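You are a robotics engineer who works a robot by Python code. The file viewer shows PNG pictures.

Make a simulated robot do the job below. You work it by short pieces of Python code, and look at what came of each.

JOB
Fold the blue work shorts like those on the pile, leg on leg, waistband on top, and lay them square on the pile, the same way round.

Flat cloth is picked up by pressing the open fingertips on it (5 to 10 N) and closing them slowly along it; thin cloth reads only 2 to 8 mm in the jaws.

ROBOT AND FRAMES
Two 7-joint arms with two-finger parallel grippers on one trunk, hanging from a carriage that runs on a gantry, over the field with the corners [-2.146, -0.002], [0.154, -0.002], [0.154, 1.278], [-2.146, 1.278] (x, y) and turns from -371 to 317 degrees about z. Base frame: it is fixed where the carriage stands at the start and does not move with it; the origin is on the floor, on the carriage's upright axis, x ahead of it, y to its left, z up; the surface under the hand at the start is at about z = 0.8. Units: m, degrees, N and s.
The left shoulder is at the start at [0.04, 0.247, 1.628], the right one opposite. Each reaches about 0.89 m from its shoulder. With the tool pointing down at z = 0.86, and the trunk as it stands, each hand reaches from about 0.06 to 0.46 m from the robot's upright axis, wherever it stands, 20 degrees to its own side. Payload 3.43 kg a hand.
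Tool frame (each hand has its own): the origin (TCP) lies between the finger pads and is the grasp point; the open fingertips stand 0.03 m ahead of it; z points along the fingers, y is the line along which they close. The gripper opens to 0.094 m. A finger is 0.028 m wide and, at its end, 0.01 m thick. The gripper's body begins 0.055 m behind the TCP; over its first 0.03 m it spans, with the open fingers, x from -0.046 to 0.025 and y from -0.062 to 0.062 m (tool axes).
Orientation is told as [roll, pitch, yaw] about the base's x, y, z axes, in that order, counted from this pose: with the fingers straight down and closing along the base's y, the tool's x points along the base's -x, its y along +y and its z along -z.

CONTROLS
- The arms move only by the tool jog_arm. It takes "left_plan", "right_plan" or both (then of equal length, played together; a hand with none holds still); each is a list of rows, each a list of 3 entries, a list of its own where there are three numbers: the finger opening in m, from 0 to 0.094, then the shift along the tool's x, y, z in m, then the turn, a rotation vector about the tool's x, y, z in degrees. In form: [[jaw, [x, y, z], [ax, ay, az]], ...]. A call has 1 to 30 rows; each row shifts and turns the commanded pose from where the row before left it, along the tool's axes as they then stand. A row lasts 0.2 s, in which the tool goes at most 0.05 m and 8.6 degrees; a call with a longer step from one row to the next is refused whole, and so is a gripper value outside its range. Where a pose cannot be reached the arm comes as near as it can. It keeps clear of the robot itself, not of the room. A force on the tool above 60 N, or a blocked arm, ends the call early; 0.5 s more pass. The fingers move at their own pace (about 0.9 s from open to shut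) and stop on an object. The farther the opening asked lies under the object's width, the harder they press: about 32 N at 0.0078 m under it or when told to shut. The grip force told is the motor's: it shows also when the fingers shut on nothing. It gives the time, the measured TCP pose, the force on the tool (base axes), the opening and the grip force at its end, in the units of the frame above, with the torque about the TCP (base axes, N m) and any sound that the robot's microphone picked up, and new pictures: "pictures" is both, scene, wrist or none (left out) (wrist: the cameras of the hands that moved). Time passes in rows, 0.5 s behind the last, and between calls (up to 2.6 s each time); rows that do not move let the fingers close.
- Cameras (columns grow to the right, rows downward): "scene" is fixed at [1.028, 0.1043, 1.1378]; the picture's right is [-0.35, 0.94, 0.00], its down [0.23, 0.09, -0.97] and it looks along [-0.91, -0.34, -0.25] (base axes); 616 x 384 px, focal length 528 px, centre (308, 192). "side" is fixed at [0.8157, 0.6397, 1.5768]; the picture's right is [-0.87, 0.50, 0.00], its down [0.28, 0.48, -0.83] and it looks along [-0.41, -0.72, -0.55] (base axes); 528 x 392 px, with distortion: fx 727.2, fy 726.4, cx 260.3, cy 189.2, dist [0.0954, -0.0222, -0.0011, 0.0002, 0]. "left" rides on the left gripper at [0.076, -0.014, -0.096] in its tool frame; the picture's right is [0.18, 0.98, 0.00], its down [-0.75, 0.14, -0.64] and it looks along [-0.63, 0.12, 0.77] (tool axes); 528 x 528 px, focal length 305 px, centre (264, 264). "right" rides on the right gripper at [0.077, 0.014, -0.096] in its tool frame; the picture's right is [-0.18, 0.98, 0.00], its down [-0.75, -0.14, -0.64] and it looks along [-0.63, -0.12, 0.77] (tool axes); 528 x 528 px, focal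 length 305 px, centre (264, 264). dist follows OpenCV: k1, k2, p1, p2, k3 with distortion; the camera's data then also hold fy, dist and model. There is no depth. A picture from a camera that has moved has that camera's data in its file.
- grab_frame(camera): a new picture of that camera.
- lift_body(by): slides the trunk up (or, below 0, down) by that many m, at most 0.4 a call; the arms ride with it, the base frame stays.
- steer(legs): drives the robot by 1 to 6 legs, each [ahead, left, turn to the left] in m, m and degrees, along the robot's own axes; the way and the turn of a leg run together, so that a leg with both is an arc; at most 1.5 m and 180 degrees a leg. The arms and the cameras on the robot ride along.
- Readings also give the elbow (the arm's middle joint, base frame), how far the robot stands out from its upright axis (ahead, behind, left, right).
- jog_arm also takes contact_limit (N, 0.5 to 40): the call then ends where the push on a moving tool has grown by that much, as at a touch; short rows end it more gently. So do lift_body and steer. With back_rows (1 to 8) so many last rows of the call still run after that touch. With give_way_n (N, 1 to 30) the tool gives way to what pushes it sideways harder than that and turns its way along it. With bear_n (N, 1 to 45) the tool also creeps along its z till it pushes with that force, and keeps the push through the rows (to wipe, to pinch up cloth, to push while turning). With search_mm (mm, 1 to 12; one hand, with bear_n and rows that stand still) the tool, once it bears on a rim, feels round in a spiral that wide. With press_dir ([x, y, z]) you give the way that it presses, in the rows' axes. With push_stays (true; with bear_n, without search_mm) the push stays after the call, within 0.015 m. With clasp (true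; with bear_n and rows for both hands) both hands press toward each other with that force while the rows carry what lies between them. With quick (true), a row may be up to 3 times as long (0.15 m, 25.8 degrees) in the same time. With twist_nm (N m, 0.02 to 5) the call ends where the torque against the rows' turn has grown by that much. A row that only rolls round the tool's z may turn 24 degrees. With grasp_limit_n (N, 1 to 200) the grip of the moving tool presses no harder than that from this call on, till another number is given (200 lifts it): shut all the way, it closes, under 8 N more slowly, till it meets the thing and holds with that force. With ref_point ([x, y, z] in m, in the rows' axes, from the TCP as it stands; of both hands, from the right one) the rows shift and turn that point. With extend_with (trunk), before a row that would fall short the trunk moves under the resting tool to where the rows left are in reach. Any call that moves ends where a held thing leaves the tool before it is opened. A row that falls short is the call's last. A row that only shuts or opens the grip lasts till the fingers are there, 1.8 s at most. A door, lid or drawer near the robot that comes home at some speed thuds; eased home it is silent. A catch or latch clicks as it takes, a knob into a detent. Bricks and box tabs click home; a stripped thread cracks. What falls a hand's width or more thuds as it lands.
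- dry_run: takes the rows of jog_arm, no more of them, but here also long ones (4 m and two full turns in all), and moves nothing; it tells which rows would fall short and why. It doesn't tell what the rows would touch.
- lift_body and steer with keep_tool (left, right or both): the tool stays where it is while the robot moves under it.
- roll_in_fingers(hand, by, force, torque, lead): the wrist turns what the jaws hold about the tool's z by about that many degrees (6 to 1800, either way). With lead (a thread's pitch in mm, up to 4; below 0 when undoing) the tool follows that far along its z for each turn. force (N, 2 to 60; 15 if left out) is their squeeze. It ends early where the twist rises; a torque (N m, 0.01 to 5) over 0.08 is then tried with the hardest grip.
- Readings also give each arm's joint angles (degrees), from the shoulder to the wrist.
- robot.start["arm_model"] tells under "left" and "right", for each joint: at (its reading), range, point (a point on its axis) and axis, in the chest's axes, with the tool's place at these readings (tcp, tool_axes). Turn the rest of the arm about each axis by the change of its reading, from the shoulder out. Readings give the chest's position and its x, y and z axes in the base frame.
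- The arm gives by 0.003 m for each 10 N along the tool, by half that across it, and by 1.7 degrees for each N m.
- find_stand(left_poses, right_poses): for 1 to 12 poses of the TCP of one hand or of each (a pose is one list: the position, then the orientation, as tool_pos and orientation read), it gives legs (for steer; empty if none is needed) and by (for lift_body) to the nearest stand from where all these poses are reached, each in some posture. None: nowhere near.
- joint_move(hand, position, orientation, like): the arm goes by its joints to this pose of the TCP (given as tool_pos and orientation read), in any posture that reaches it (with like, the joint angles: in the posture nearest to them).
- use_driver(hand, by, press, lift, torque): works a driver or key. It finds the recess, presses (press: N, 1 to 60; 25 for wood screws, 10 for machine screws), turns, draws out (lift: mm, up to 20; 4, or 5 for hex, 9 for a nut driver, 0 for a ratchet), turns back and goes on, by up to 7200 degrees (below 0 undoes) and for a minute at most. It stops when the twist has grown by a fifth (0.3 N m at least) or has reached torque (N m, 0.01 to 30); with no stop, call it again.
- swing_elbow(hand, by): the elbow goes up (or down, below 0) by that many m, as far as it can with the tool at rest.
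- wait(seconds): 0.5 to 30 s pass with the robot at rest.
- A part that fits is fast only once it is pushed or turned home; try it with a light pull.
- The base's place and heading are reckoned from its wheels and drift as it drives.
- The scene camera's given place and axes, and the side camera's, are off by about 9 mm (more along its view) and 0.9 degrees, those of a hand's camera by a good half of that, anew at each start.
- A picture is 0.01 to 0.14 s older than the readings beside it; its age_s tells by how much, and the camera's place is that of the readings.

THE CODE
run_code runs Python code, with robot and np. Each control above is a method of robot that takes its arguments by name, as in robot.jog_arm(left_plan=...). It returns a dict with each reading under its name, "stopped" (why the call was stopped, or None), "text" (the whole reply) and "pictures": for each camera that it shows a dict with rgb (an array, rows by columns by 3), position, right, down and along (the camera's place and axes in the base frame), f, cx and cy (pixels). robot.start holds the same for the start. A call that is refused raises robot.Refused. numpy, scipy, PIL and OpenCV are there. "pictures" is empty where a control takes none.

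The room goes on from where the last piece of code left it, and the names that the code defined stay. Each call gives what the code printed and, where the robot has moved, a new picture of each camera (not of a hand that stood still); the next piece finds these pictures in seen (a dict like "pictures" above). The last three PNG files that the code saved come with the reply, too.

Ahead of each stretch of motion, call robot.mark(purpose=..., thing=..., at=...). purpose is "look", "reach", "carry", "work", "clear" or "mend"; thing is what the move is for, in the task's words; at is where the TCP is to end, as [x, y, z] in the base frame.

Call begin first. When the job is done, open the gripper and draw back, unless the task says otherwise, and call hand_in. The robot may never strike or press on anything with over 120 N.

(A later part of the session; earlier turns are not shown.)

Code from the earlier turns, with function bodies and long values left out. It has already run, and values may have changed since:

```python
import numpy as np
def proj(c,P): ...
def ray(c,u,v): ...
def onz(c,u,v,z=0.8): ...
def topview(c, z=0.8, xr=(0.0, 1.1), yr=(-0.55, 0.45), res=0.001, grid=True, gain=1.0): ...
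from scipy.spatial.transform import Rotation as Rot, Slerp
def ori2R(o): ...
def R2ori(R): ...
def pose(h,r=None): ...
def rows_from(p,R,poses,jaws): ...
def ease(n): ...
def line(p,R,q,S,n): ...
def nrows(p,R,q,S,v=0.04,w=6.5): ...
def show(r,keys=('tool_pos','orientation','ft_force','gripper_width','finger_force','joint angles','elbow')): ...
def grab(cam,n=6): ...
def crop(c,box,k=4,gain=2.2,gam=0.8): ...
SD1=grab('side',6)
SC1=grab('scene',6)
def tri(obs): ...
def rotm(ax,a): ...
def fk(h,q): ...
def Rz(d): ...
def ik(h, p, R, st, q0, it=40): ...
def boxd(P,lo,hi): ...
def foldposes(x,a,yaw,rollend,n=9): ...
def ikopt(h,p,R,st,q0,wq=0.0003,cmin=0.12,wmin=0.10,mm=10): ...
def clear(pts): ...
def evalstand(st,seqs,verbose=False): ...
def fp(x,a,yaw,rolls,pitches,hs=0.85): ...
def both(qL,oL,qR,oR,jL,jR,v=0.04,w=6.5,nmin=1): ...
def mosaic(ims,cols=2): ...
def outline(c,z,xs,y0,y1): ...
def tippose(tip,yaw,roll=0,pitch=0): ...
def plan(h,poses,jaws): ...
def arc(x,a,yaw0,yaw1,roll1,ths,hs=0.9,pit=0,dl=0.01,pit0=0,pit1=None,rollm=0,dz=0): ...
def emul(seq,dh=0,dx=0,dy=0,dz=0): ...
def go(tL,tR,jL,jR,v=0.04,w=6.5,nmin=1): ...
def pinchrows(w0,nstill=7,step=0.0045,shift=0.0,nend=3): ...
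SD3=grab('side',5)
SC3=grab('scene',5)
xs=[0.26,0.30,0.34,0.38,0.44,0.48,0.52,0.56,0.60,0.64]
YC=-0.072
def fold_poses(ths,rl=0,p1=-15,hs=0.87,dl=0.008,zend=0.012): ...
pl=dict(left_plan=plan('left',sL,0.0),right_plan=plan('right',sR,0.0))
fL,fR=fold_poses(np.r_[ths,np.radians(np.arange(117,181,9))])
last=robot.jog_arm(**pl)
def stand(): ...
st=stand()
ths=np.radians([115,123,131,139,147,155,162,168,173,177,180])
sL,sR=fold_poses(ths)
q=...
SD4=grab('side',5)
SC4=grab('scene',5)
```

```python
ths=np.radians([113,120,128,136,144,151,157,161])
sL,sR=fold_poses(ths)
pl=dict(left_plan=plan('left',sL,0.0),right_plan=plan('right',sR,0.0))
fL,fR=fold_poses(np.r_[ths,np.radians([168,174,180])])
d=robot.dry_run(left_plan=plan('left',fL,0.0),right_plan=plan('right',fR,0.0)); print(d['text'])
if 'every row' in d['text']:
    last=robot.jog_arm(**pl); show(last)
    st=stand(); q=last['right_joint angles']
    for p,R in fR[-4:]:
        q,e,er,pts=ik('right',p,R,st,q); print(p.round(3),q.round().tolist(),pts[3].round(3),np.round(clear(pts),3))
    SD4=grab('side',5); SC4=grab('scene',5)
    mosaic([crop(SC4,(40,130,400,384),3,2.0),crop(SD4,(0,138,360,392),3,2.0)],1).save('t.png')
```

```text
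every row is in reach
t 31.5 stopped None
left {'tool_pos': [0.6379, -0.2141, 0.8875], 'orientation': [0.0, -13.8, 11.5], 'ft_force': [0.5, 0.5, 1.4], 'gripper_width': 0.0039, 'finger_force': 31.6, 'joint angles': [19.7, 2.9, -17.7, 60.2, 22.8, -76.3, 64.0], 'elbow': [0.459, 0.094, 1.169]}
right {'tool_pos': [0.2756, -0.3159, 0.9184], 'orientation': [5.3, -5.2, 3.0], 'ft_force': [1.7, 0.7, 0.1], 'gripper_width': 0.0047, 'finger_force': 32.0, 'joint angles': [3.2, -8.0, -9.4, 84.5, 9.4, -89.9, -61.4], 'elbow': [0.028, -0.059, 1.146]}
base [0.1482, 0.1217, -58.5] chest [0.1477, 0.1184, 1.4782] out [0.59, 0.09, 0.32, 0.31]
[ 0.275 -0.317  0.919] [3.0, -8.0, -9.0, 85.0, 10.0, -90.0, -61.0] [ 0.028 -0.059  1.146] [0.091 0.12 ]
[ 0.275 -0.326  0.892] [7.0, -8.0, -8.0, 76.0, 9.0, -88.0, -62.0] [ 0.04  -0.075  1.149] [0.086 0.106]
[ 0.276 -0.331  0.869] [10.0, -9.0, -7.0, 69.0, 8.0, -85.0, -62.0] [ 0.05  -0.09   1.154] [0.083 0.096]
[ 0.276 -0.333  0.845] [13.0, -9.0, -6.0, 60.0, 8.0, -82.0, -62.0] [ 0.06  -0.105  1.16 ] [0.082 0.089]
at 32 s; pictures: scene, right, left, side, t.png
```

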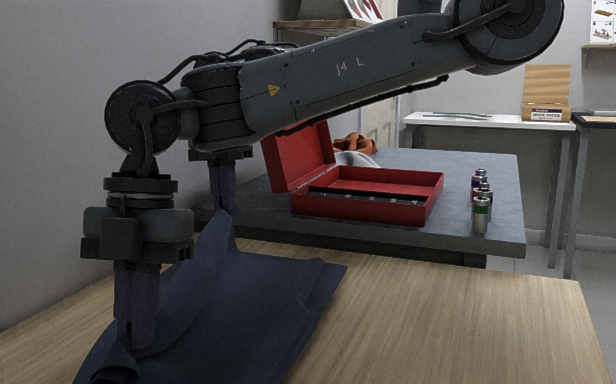

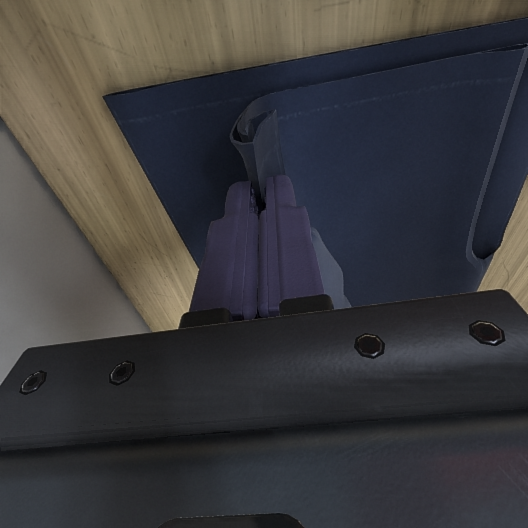

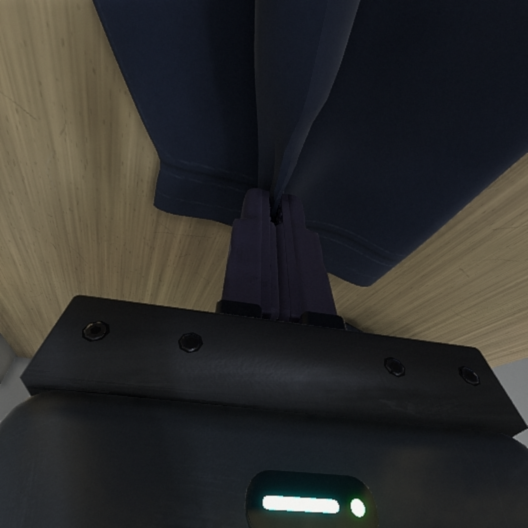

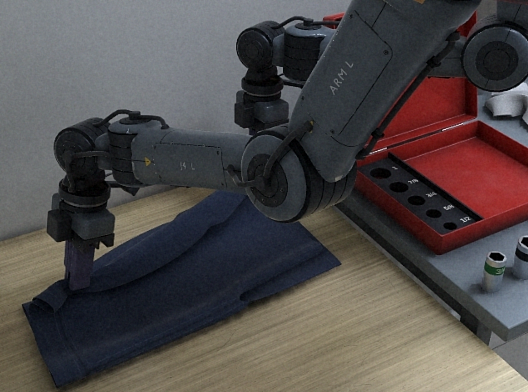

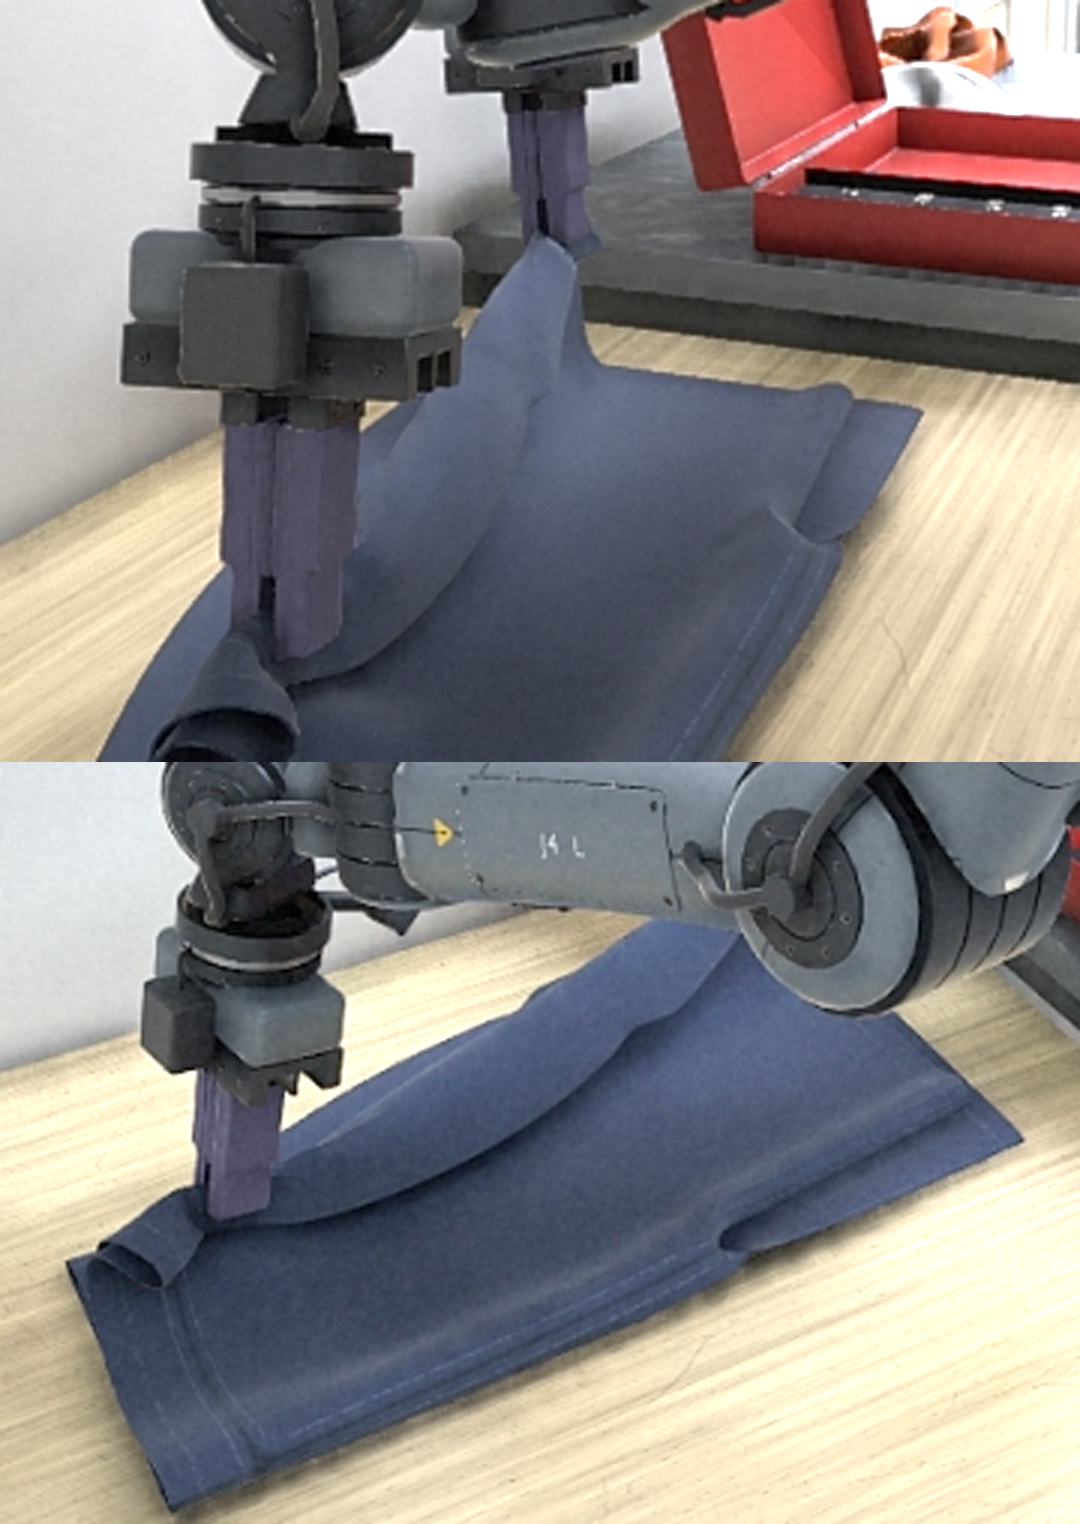

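```python
R6=grab('right',8); L6=grab('left',8)
crop(R6,(200,0,528,300),4,2.2).save('a.png')
mosaic([topview(c,z=0.806,xr=(0.15,0.78),yr=(-0.46,0.02),res=0.0008,gain=1.8) for c in (R6,SD4,L6)],3).save('t.png')
```

```text
at 32 s; pictures: a.png, t.png
```

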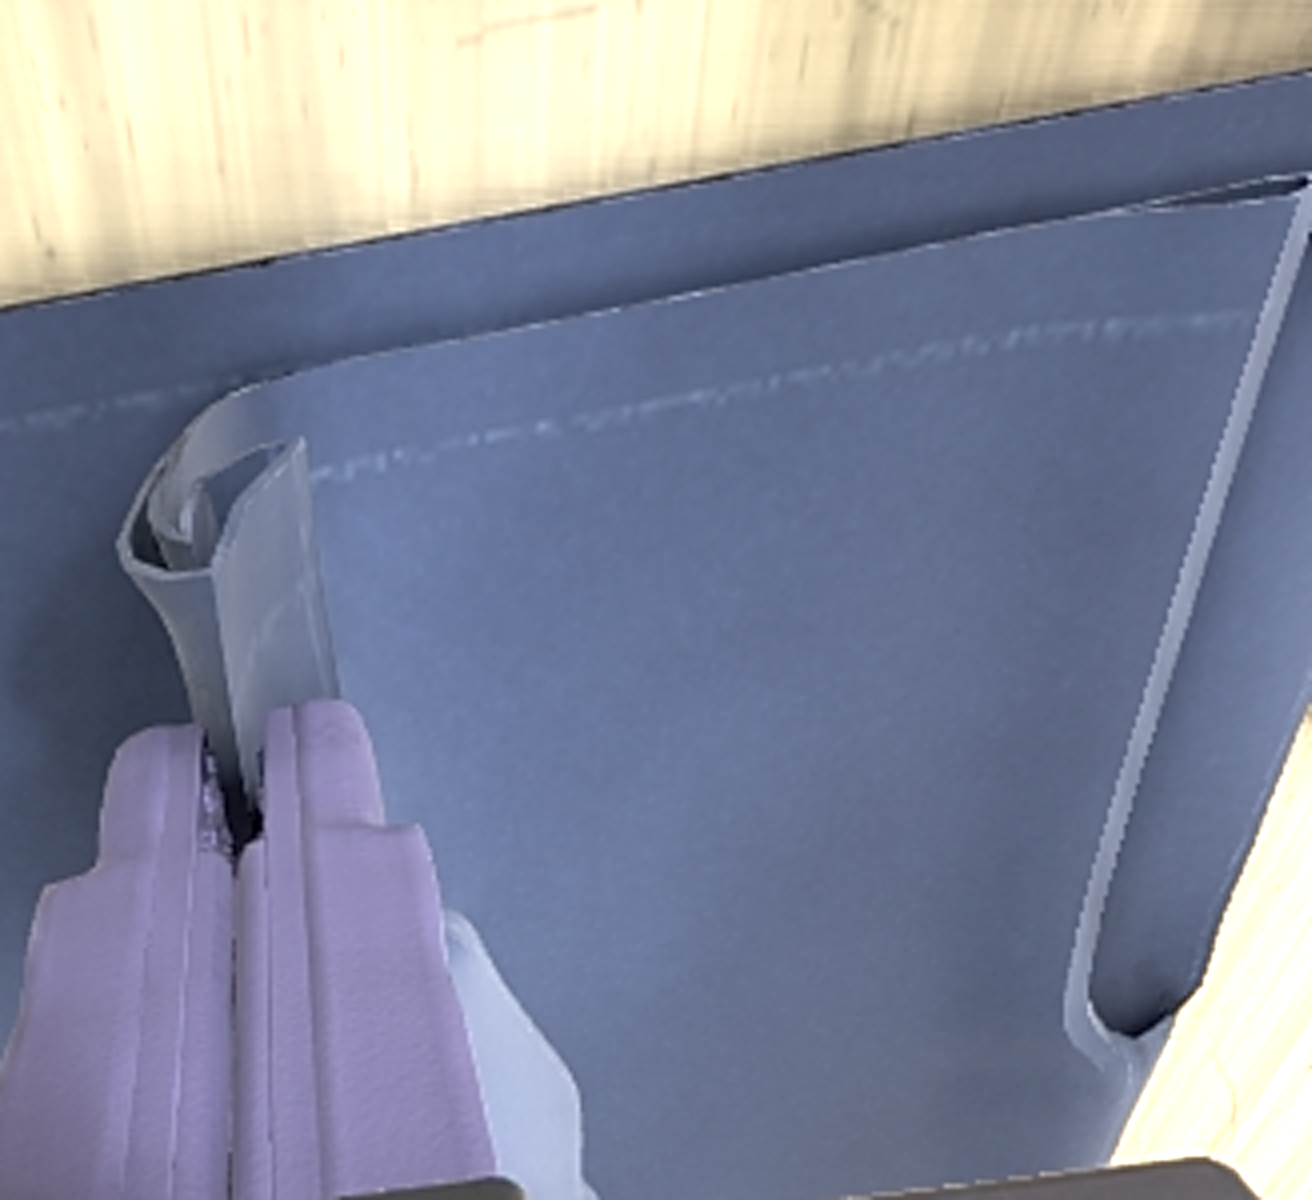

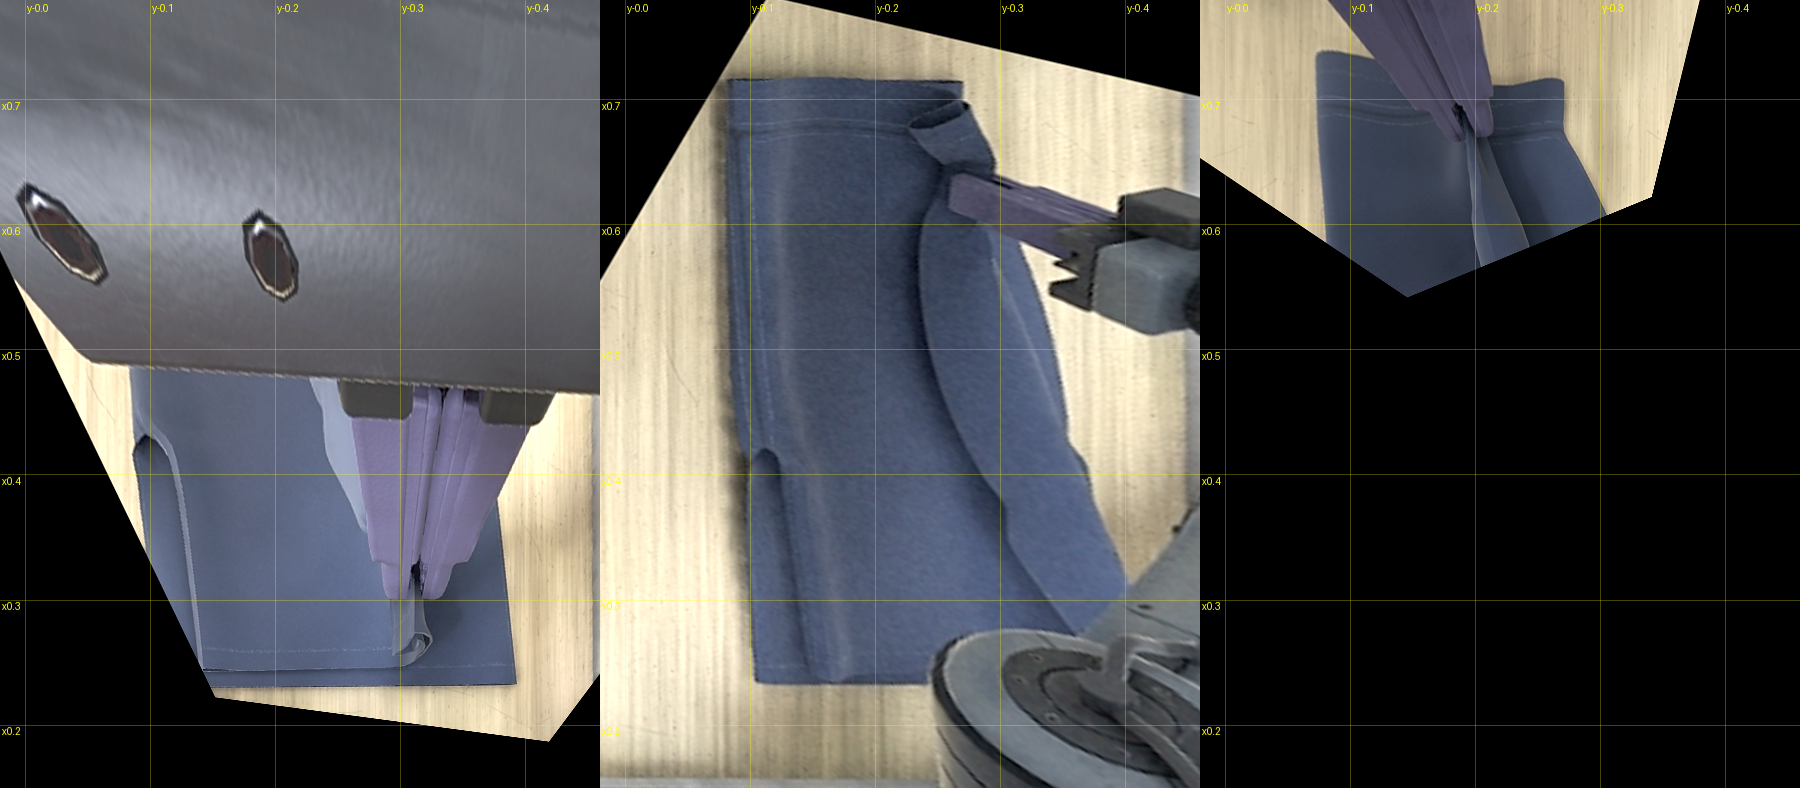

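```python
def interp(keys,ns):
    out=[]
    for (a,b,n) in zip(keys[:-1],keys[1:],ns):
        sl=Slerp([0,1],Rot.from_matrix([a[1],b[1]]))
        out+=[(a[0]+(b[0]-a[0])*t,sl(t).as_matrix()) for t in np.arange(1,n+1)/n]
    return out
def smooth(start,seq,k=1):
    # light corner rounding, ends kept
    P=np.array([start[0]]+[s[0] for s in seq])
    for _ in range(k): P[1:-1]=0.25*P[:-2]+0.5*P[1:-1]+0.25*P[2:]
    return [(p,s[1]) for p,s in zip(P[1:],seq)]
ZT=0.804
for hR,pit,ro in [(0.253,-20,-10),(0.253,-25,-10),(0.253,-15,-15),(0.245,-20,-10)]:
    apL=tippose([0.643,-0.079,ZT+hR-0.107],0,0,-10); apR=tippose([0.273,-0.079,ZT+hR],0,ro,pit)
    upL=line(*pose('left'),*apL,11); upR=line(*pose('right'),*apR,11)
    kL=[apL,tippose([0.643,-0.105,ZT+0.127],2,0,-11),tippose([0.643,-0.17,ZT+0.064],8,0,-13),tippose([0.643,-0.208,ZT+0.026],12,0,-15),tippose([0.643,-0.219,ZT+0.014],15,0,-15)]
    kR=[apR,tippose([0.273,-0.105,ZT+0.234],0,ro,pit),tippose([0.272,-0.177,ZT+0.168],1,ro*0.7,pit*0.8),tippose([0.271,-0.262,ZT+0.09],3,0,pit*0.3),tippose([0.272,-0.329,ZT+0.016],4,10,0)]
    dnL=interp(kL,[2,4,4,4]); dnR=interp(kR,[2,4,4,4])
    d=robot.dry_run(left_plan=plan('left',upL+dnL,0.0),right_plan=plan('right',upR+dnR,0.0)); print(hR,pit,ro,d['text'][:300])
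print([round(float(np.linalg.norm((a[0]+0.03*a[1][:,2])-(b[0]+0.03*b[1][:,2]))),4) for a,b in zip(upL+dnL,upR+dnR)])
```

```text
0.253 -20 -10 every row is in reach
0.253 -25 -10 every row is in reach
0.253 -15 -15 every row is in reach
0.245 -20 -10 every row is in reach
[0.3805, 0.3794, 0.3785, 0.3779, 0.3778, 0.3782, 0.3791, 0.3805, 0.3821, 0.3838, 0.3852, 0.3852, 0.3852, 0.3852, 0.3852, 0.3853, 0.3854, 0.3834, 0.382, 0.3813, 0.3813, 0.381, 0.3818, 0.3838, 0.387]
at 32 s; pictures: scene, side
```

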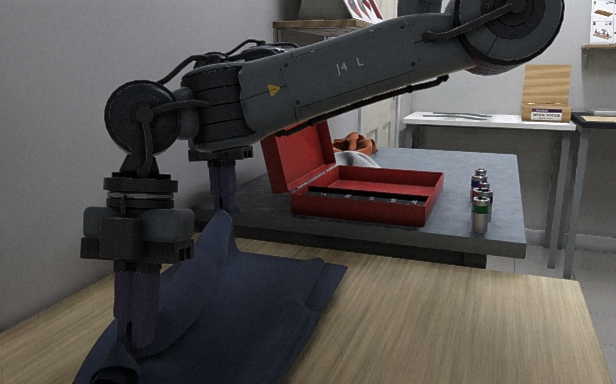

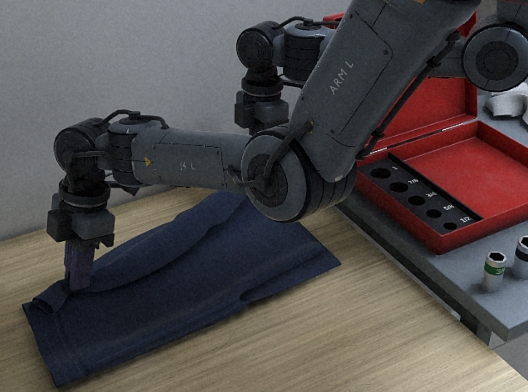

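```python
hR,pit,ro=0.253,-20,-10
apL=tippose([0.643,-0.079,ZT+hR-0.107],0,0,-10); apR=tippose([0.273,-0.079,ZT+hR],0,ro,pit)
upL=line(*pose('left'),*apL,11); upR=line(*pose('right'),*apR,11)
robot.mark(purpose='mend',thing='the left leg of the blue work shorts, which slid too far',at=apR[0].tolist())
last=robot.jog_arm(left_plan=plan('left',upL,0.0),right_plan=plan('right',upR,0.0)); show(last)
SD4=grab('side',5); SC4=grab('scene',5)
mosaic([crop(SC4,(40,130,400,384),3,2.0),crop(SD4,(0,138,360,392),3,2.0)],1).save('t.png')
```

```text
t 35.1 stopped None
left {'tool_pos': [0.6378, -0.0784, 0.9794], 'orientation': [0.0, -10.0, 0.2], 'ft_force': [-0.4, -2.6, -1.0], 'gripper_width': 0.0039, 'finger_force': 31.1, 'joint angles': [-4.1, 11.0, -5.6, 103.2, 18.9, -94.0, 47.0], 'elbow': [0.435, 0.237, 1.144]}
right {'tool_pos': [0.264, -0.074, 1.0844], 'orientation': [-10.3, -19.2, 3.2], 'ft_force': [2.2, 1.4, -1.9], 'gripper_width': 0.0047, 'finger_force': 31.6, 'joint angles': [12.4, 29.2, -79.4, 135.0, 15.1, -93.9, 7.3], 'elbow': [-0.123, -0.177, 1.176]}
base [0.1482, 0.1217, -58.5] chest [0.1477, 0.1184, 1.4781] out [0.47, 0.09, 0.37, 0.45]
at 35 s; pictures: scene, right, left, side, t.png
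```

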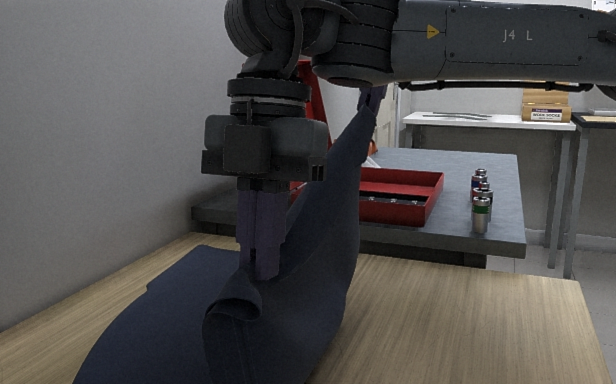

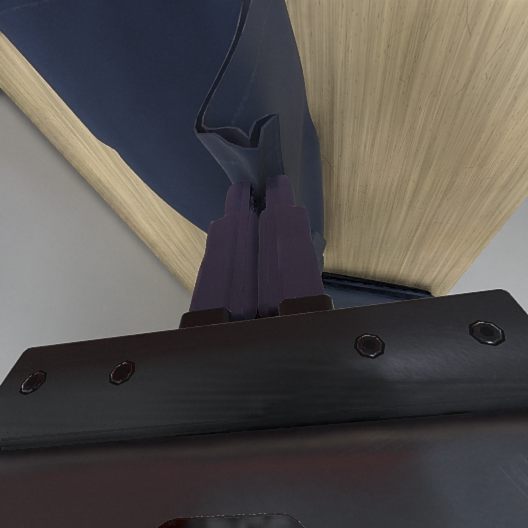

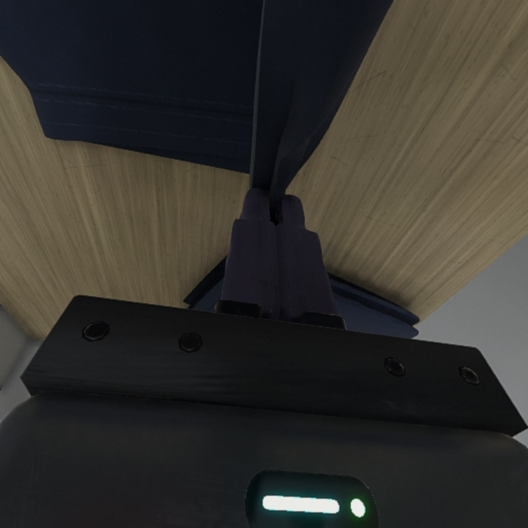

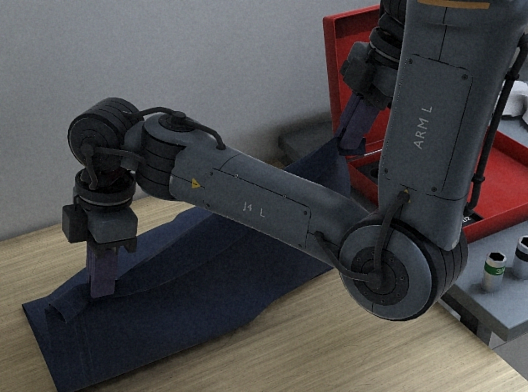

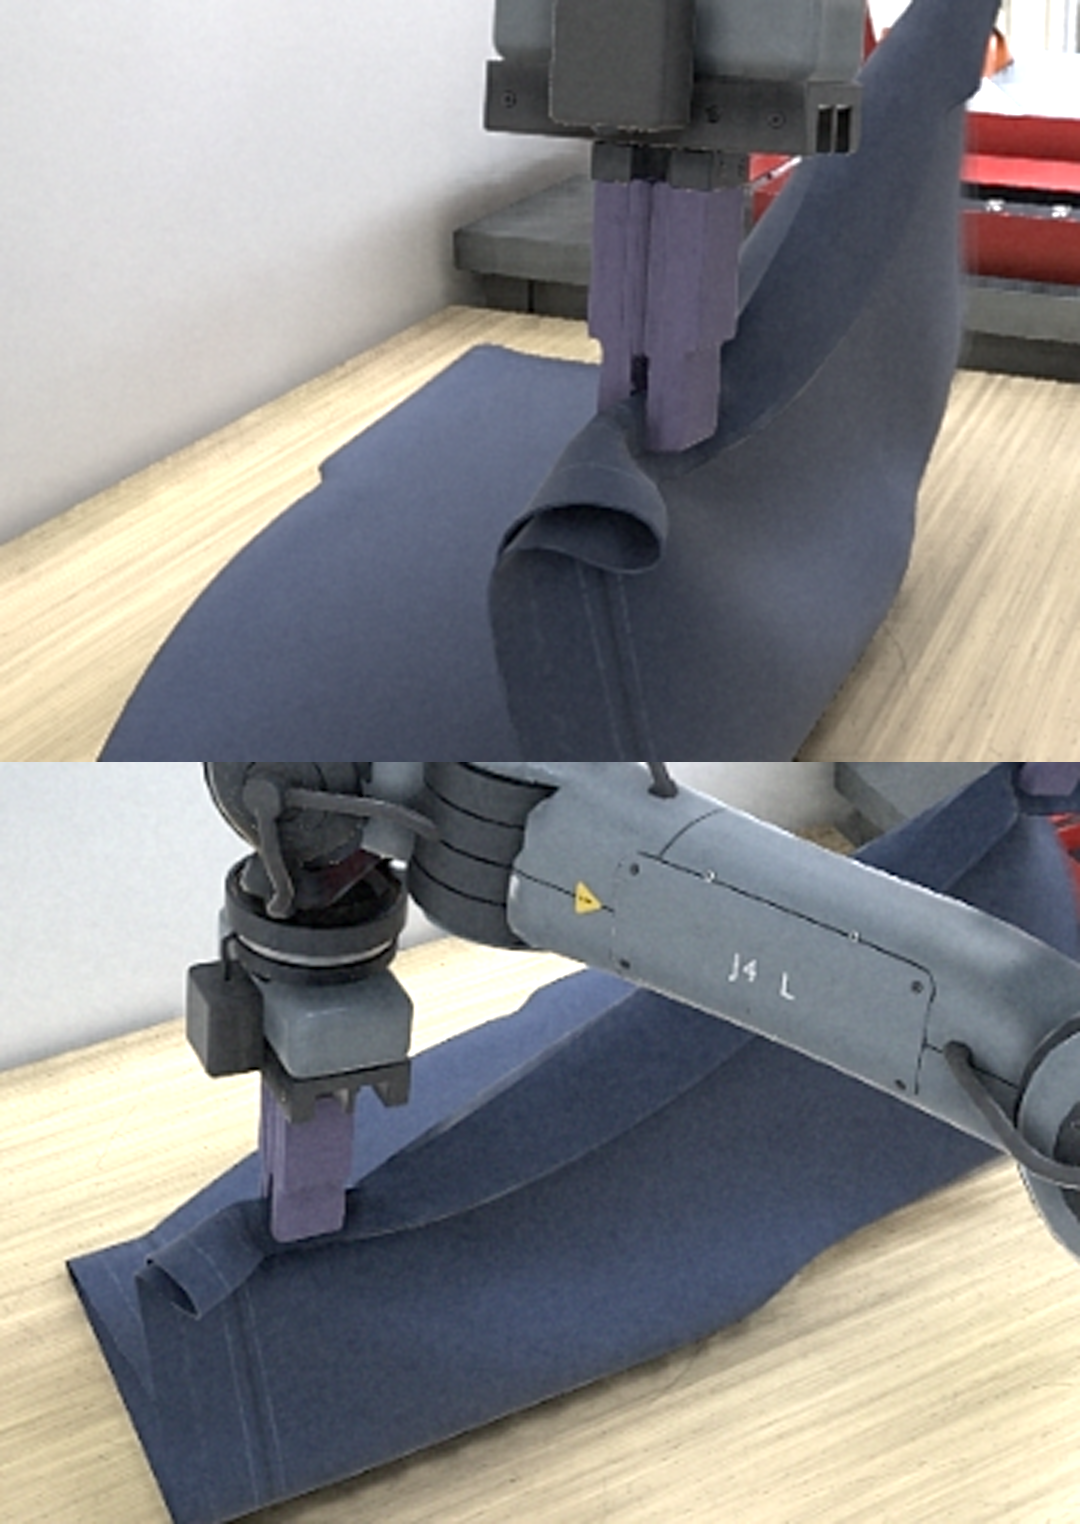

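```python
kL=[pose('left'),tippose([0.643,-0.103,ZT+0.127],2,0,-11),tippose([0.643,-0.166,ZT+0.064],8,0,-13),tippose([0.643,-0.206,ZT+0.026],12,0,-15),tippose([0.643,-0.219,ZT+0.014],15,0,-15)]
kR=[pose('right'),tippose([0.273,-0.103,ZT+0.232],0,ro,pit),tippose([0.272,-0.173,ZT+0.165],1,ro*0.7,pit*0.8),tippose([0.271,-0.256,ZT+0.088],3,0,pit*0.3),tippose([0.272,-0.329,ZT+0.016],4,10,0)]
dnL=interp(kL,[3,5,5,5]); dnR=interp(kR,[3,5,5,5])
st=stand(); q=last['right_joint angles']; cl=[]
for p,R in dnR:
    q,e,er,pts=ik('right',p,R,st,q); cl.append(clear(pts)[0]); print(p.round(3),q.round().tolist(),pts[3].round(3),np.round(clear(pts),3))
print(robot.dry_run(left_plan=plan('left',dnL,0.0),right_plan=plan('right',dnR,0.0))['text'])
k=13 if min(cl[:13])>0.085 else 8
robot.mark(purpose='work',thing='fold the left leg of the blue work shorts onto the right leg',at=dnR[-1][0].tolist())
last=robot.jog_arm(left_plan=plan('left',dnL[:k],0.0),right_plan=plan('right',dnR[:k],0.0)); show(last)
SD4=grab('side',5); SC4=grab('scene',5); R6=grab('right',6); L6=grab('left',6)
mosaic([topview(c,z=0.806,xr=(0.15,0.78),yr=(-0.46,0.02),res=0.0008,gain=1.8) for c in (R6,SD4,SC4)],3).save('t.png')
```

```text
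[ 0.264 -0.082  1.078] [11.0, 30.0, -77.0, 134.0, 16.0, -92.0, 4.0] [-0.131 -0.171  1.175] [0.159 0.284]
[ 0.263 -0.09   1.071] [8.0, 30.0, -75.0, 133.0, 17.0, -90.0, 1.0] [-0.138 -0.163  1.175] [0.169 0.292]
[ 0.263 -0.098  1.064] [6.0, 30.0, -72.0, 132.0, 18.0, -88.0, -2.0] [-0.145 -0.154  1.173] [0.179 0.301]
[ 0.263 -0.112  1.051] [-1.0, 28.0, -65.0, 130.0, 20.0, -87.0, -11.0] [-0.151 -0.121  1.165] [0.206 0.334]
[ 0.263 -0.127  1.037] [-7.0, 24.0, -57.0, 128.0, 20.0, -85.0, -20.0] [-0.151 -0.086  1.159] [0.23  0.356]
[ 0.263 -0.141  1.024] [-11.0, 20.0, -50.0, 125.0, 19.0, -84.0, -27.0] [-0.145 -0.054  1.154] [0.221 0.339]
[ 0.264 -0.155  1.011] [-14.0, 15.0, -43.0, 122.0, 17.0, -83.0, -33.0] [-0.133 -0.028  1.151] [0.209 0.323]
[ 0.264 -0.17   0.998] [-16.0, 11.0, -38.0, 120.0, 15.0, -82.0, -37.0] [-0.119 -0.008  1.149] [0.195 0.307]
[ 0.265 -0.187  0.982] [-16.0, 7.0, -32.0, 116.0, 13.0, -83.0, -41.0] [-0.098  0.003  1.146] [0.178 0.285]
[ 0.265 -0.204  0.967] [-15.0, 3.0, -28.0, 111.0, 11.0, -84.0, -44.0] [-0.077  0.005  1.143] [0.162 0.263]
[ 0.266 -0.222  0.952] [-13.0, 1.0, -25.0, 107.0, 9.0, -85.0, -46.0] [-0.059 -0.     1.141] [0.148 0.241]
[ 0.267 -0.239  0.937] [-10.0, -1.0, -22.0, 101.0, 8.0, -86.0, -48.0] [-0.042 -0.009  1.14 ] [0.136 0.22 ]
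[ 0.268 -0.256  0.922] [-7.0, -2.0, -20.0, 96.0, 7.0, -86.0, -50.0] [-0.026 -0.022  1.139] [0.123 0.198]
[ 0.269 -0.272  0.907] [-4.0, -4.0, -16.0, 91.0, 6.0, -86.0, -52.0] [-0.008 -0.032  1.14 ] [0.113 0.176]
[ 0.27  -0.287  0.893] [-0.0, -6.0, -13.0, 85.0, 4.0, -86.0, -53.0] [ 0.008 -0.045  1.142] [0.102 0.154]
[ 0.27  -0.303  0.878] [3.0, -7.0, -10.0, 78.0, 3.0, -86.0, -55.0] [ 0.023 -0.062  1.145] [0.092 0.132]
[ 0.271 -0.319  0.864] [7.0, -7.0, -8.0, 71.0, 2.0, -85.0, -56.0] [ 0.038 -0.082  1.15 ] [0.085 0.11 ]
[ 0.272 -0.334  0.85 ] [12.0, -8.0, -5.0, 62.0, 2.0, -83.0, -57.0] [ 0.052 -0.105  1.157] [0.076 0.088]
every row is in reach
t 41.1 stopped None
left {'tool_pos': [0.6361, -0.2074, 0.8587], 'orientation': [0.1, -15.1, 11.8], 'ft_force': [0.9, -1.5, 0.6], 'gripper_width': 0.0039, 'finger_force': 31.2, 'joint angles': [20.1, 2.6, -18.5, 54.7, 20.9, -71.4, 67.4], 'elbow': [0.458, 0.091, 1.17]}
right {'tool_pos': [0.2696, -0.2569, 0.9234], 'orientation': [-0.4, -6.2, 3.3], 'ft_force': [2.1, 0.3, -1.3], 'gripper_width': 0.0047, 'finger_force': 32.1, 'joint angles': [-6.6, -2.2, -19.5, 96.3, 4.4, -86.1, -47.5], 'elbow': [-0.027, -0.023, 1.138]}
base [0.1482, 0.1218, -58.5] chest [0.1477, 0.1185, 1.4777] out [0.58, 0.09, 0.32, 0.31]
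at 41 s; pictures: scene, right, left, side, t.png
```

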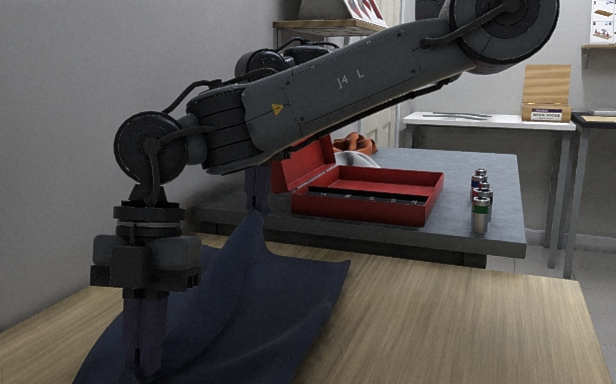

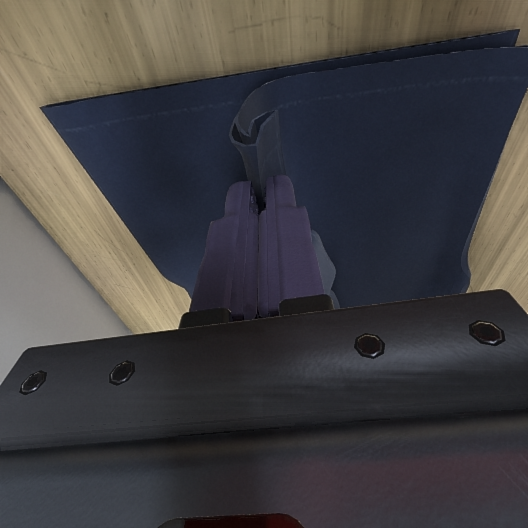

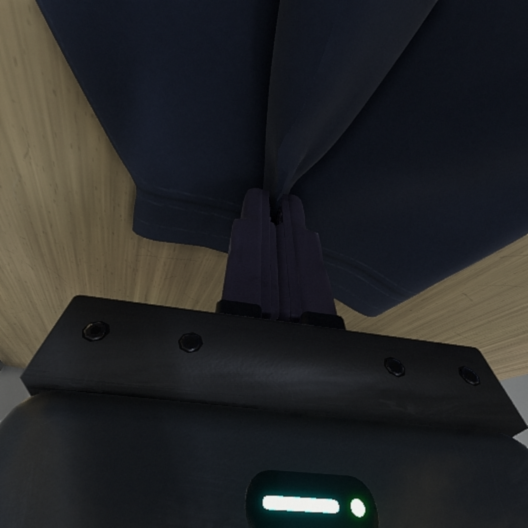

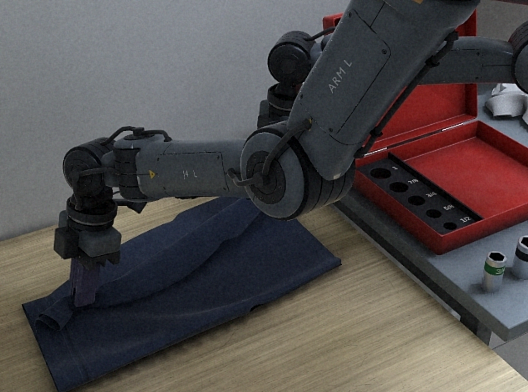

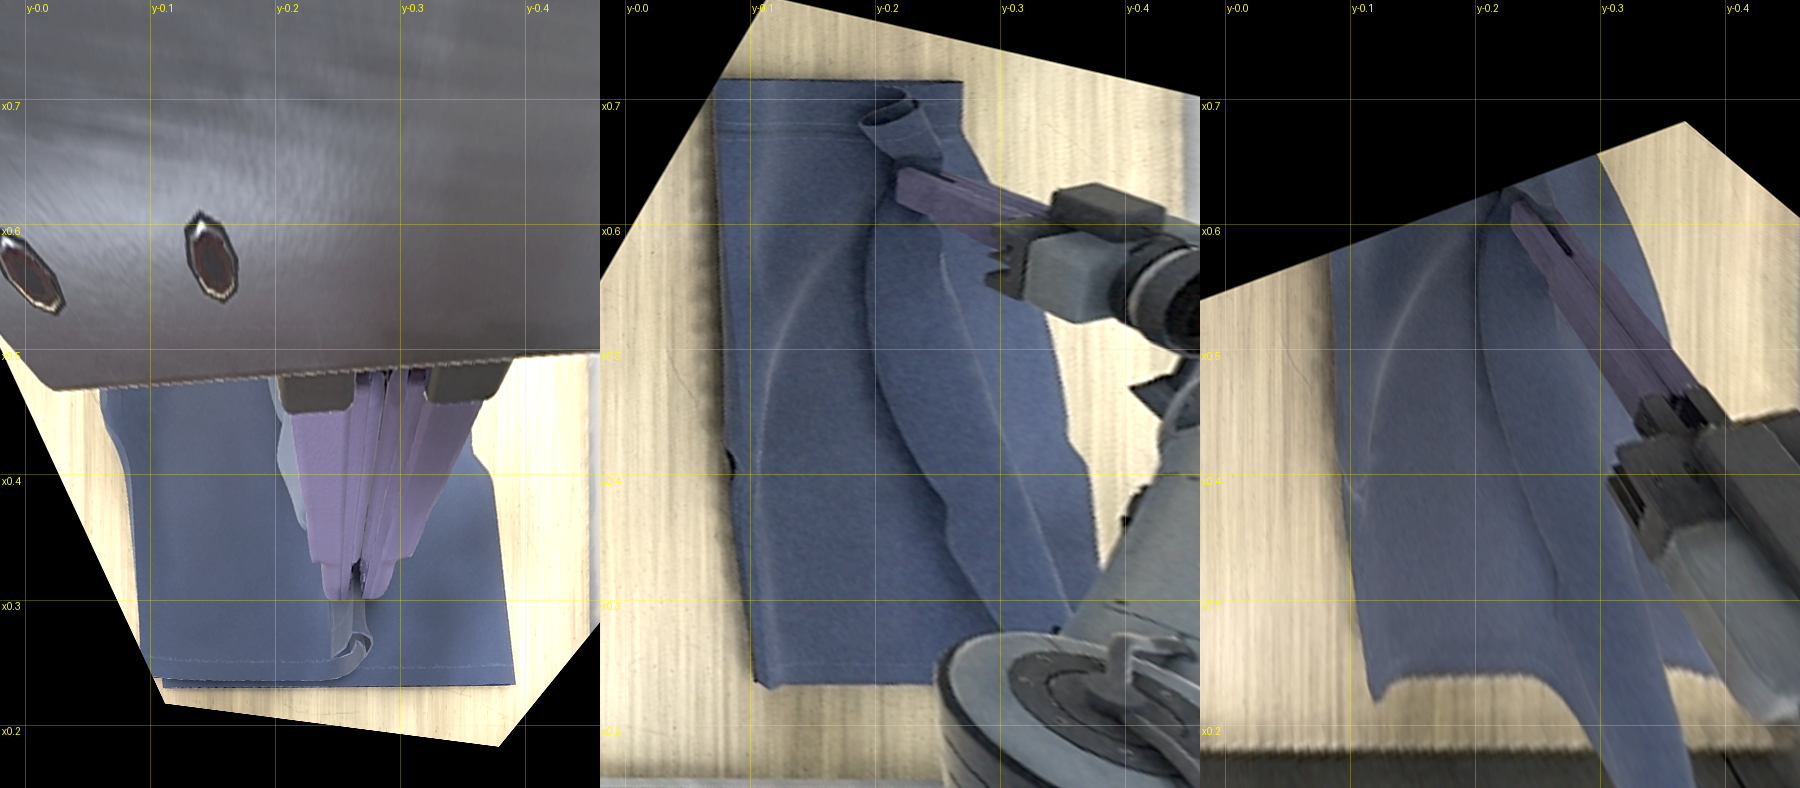

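```python
eL=tippose([0.643,-0.223,ZT+0.015],15,0,-15); eR=tippose([0.272,-0.331,ZT+0.017],4,8,4)
sL=line(*pose('left'),*eL,6); sR=line(*pose('right'),*eR,6)
st=stand(); q=last['right_joint angles']
for p,R in sR: q,e,er,pts=ik('right',p,R,st,q)
print(np.round(clear(pts),3))
pl=dict(left_plan=plan('left',sL,0.0),right_plan=plan('right',sR,0.0))
d=robot.dry_run(**pl); print(d['text'])
if 'every row' in d['text']:
    last=robot.jog_arm(**pl); show(last)
    SD4=grab('side',5); SC4=grab('scene',5); R6=grab('right',6); L6=grab('left',6)
    mosaic([topview(c,z=0.806,xr=(0.15,0.78),yr=(-0.46,0.02),res=0.0008,gain=1.8) for c in (R6,SD4,SC4)],3).save('t.png')
```

```text
[0.081 0.095]
every row is in reach
t 43.0 stopped None
left {'tool_pos': [0.6357, -0.2251, 0.8487], 'orientation': [0.0, -15.0, 14.9], 'ft_force': [-0.7, 0.3, 1.5], 'gripper_width': 0.0039, 'finger_force': 31.3, 'joint angles': [25.2, -0.2, -17.7, 44.9, 20.8, -67.7, 70.4], 'elbow': [0.459, 0.06, 1.184]}
right {'tool_pos': [0.2743, -0.3341, 0.8501], 'orientation': [8.0, 3.4, 4.6], 'ft_force': [2.0, 0.0, -0.6], 'gripper_width': 0.0047, 'finger_force': 32.1, 'joint angles': [13.5, -5.5, -11.7, 61.4, 0.9, -84.0, -51.1], 'elbow': [0.047, -0.116, 1.158]}
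base [0.1482, 0.1217, -58.5] chest [0.1477, 0.1186, 1.4777] out [0.6, 0.09, 0.31, 0.31]
at 43 s; pictures: scene, right, left, side, t.png
```

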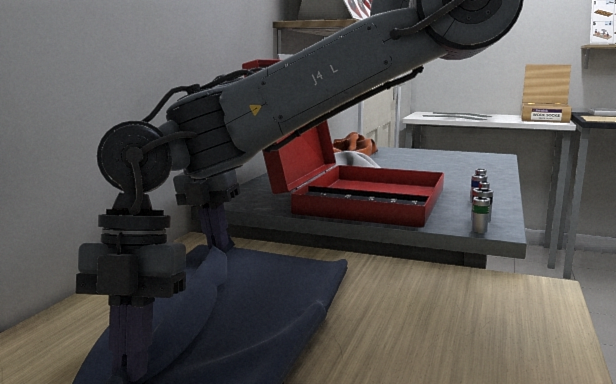

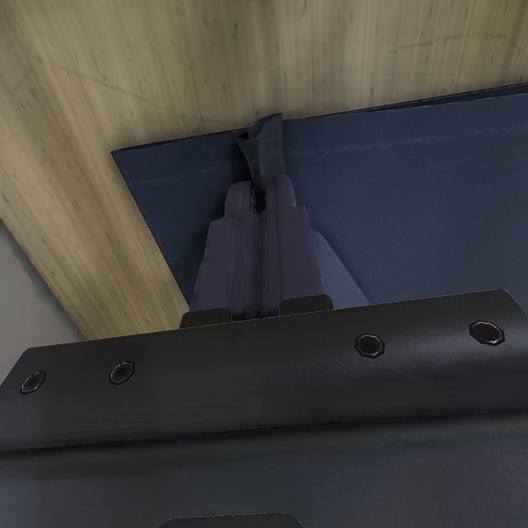

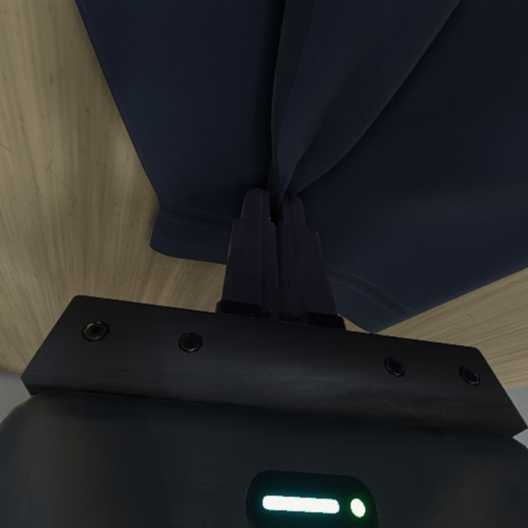

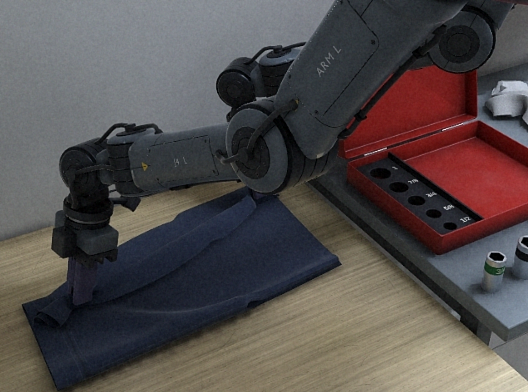

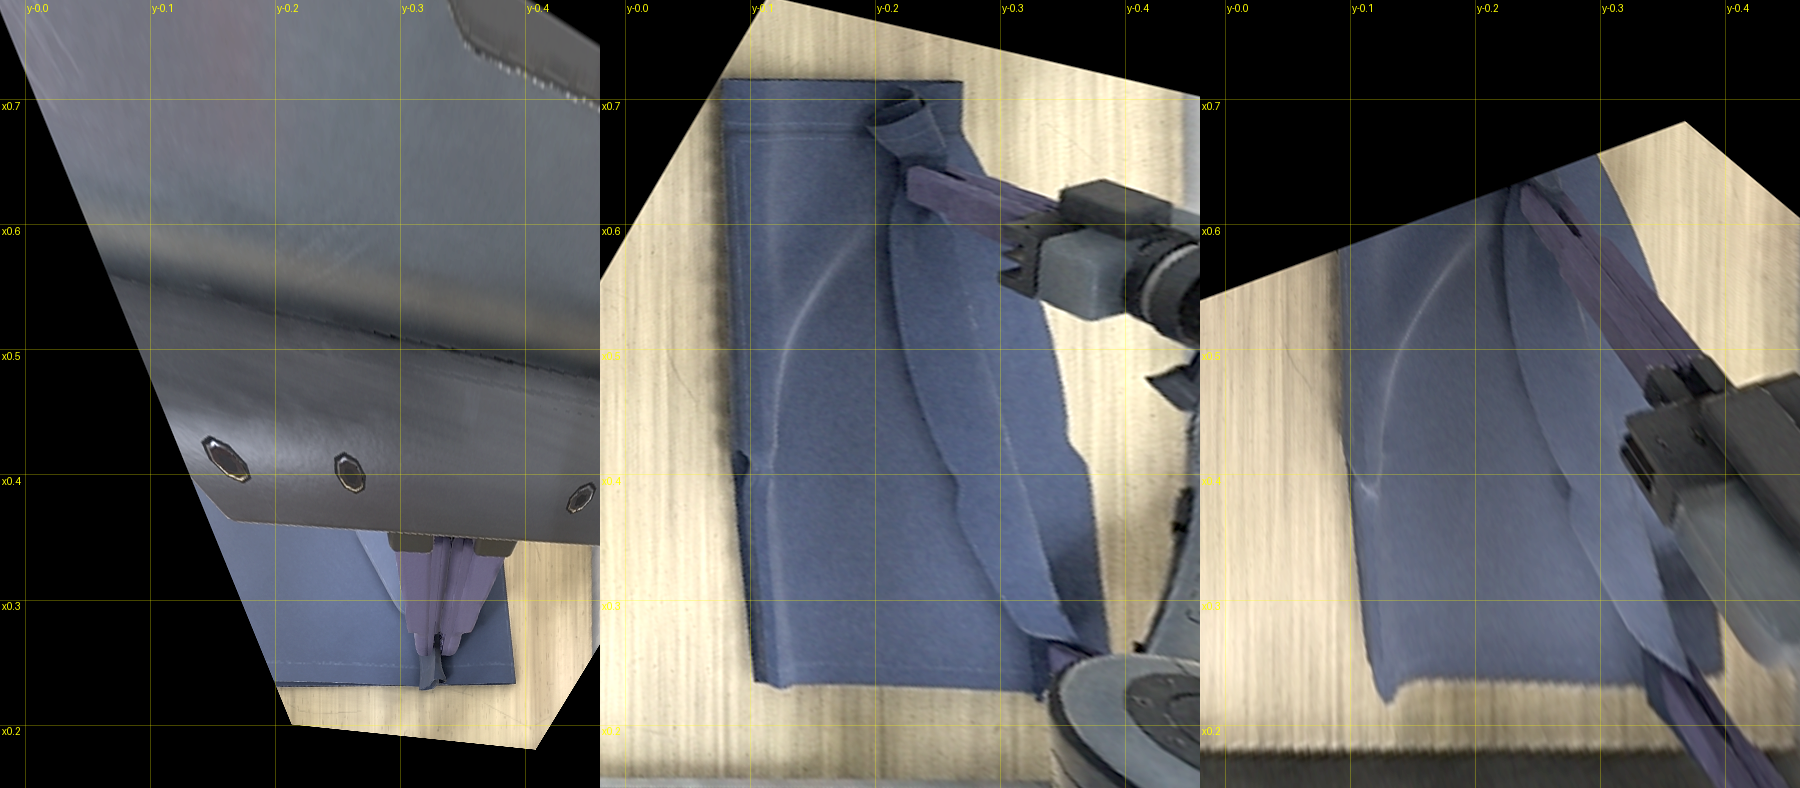

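```python
robot.mark(purpose='clear',thing='the left edge of the blue work shorts',at=[0.274,-0.334,0.855])
pL,RL=pose('left'); pR,RR=pose('right')
n=4
last=robot.jog_arm(left_plan=plan('left',[(pL+np.array([0,0,0.001*(i+1)]),RL) for i in range(n)],0.085),right_plan=plan('right',[(pR+np.array([0,0,0.001*(i+1)]),RR) for i in range(n)],0.085)); show(last)
SD4=grab('side',5); SC4=grab('scene',5); R6=grab('right',6); L6=grab('left',6)
mosaic([crop(SC4,(40,130,400,384),3,2.0),crop(SD4,(0,138,360,392),3,2.0)],1).save('t.png')
```

```text
t 44.3 stopped None
left {'tool_pos': [0.6356, -0.225, 0.8526], 'orientation': [0.1, -14.9, 14.8], 'ft_force': [1.4, 0.7, 1.5], 'gripper_width': 0.085, 'finger_force': 0.0, 'joint angles': [24.7, 0.1, -17.8, 46.3, 21.2, -68.7, 70.0], 'elbow': [0.459, 0.063, 1.182]}
right {'tool_pos': [0.2737, -0.3357, 0.8544], 'orientation': [8.3, 3.4, 4.5], 'ft_force': [1.5, -0.4, -1.1], 'gripper_width': 0.0846, 'finger_force': 0.0, 'joint angles': [13.5, -5.5, -11.3, 62.1, 0.7, -85.0, -51.2], 'elbow': [0.047, -0.116, 1.158]}
base [0.1482, 0.1217, -58.5] chest [0.1478, 0.1183, 1.4777] out [0.61, 0.09, 0.31, 0.31]
at 44 s; pictures: scene, right, left, side, t.png
```

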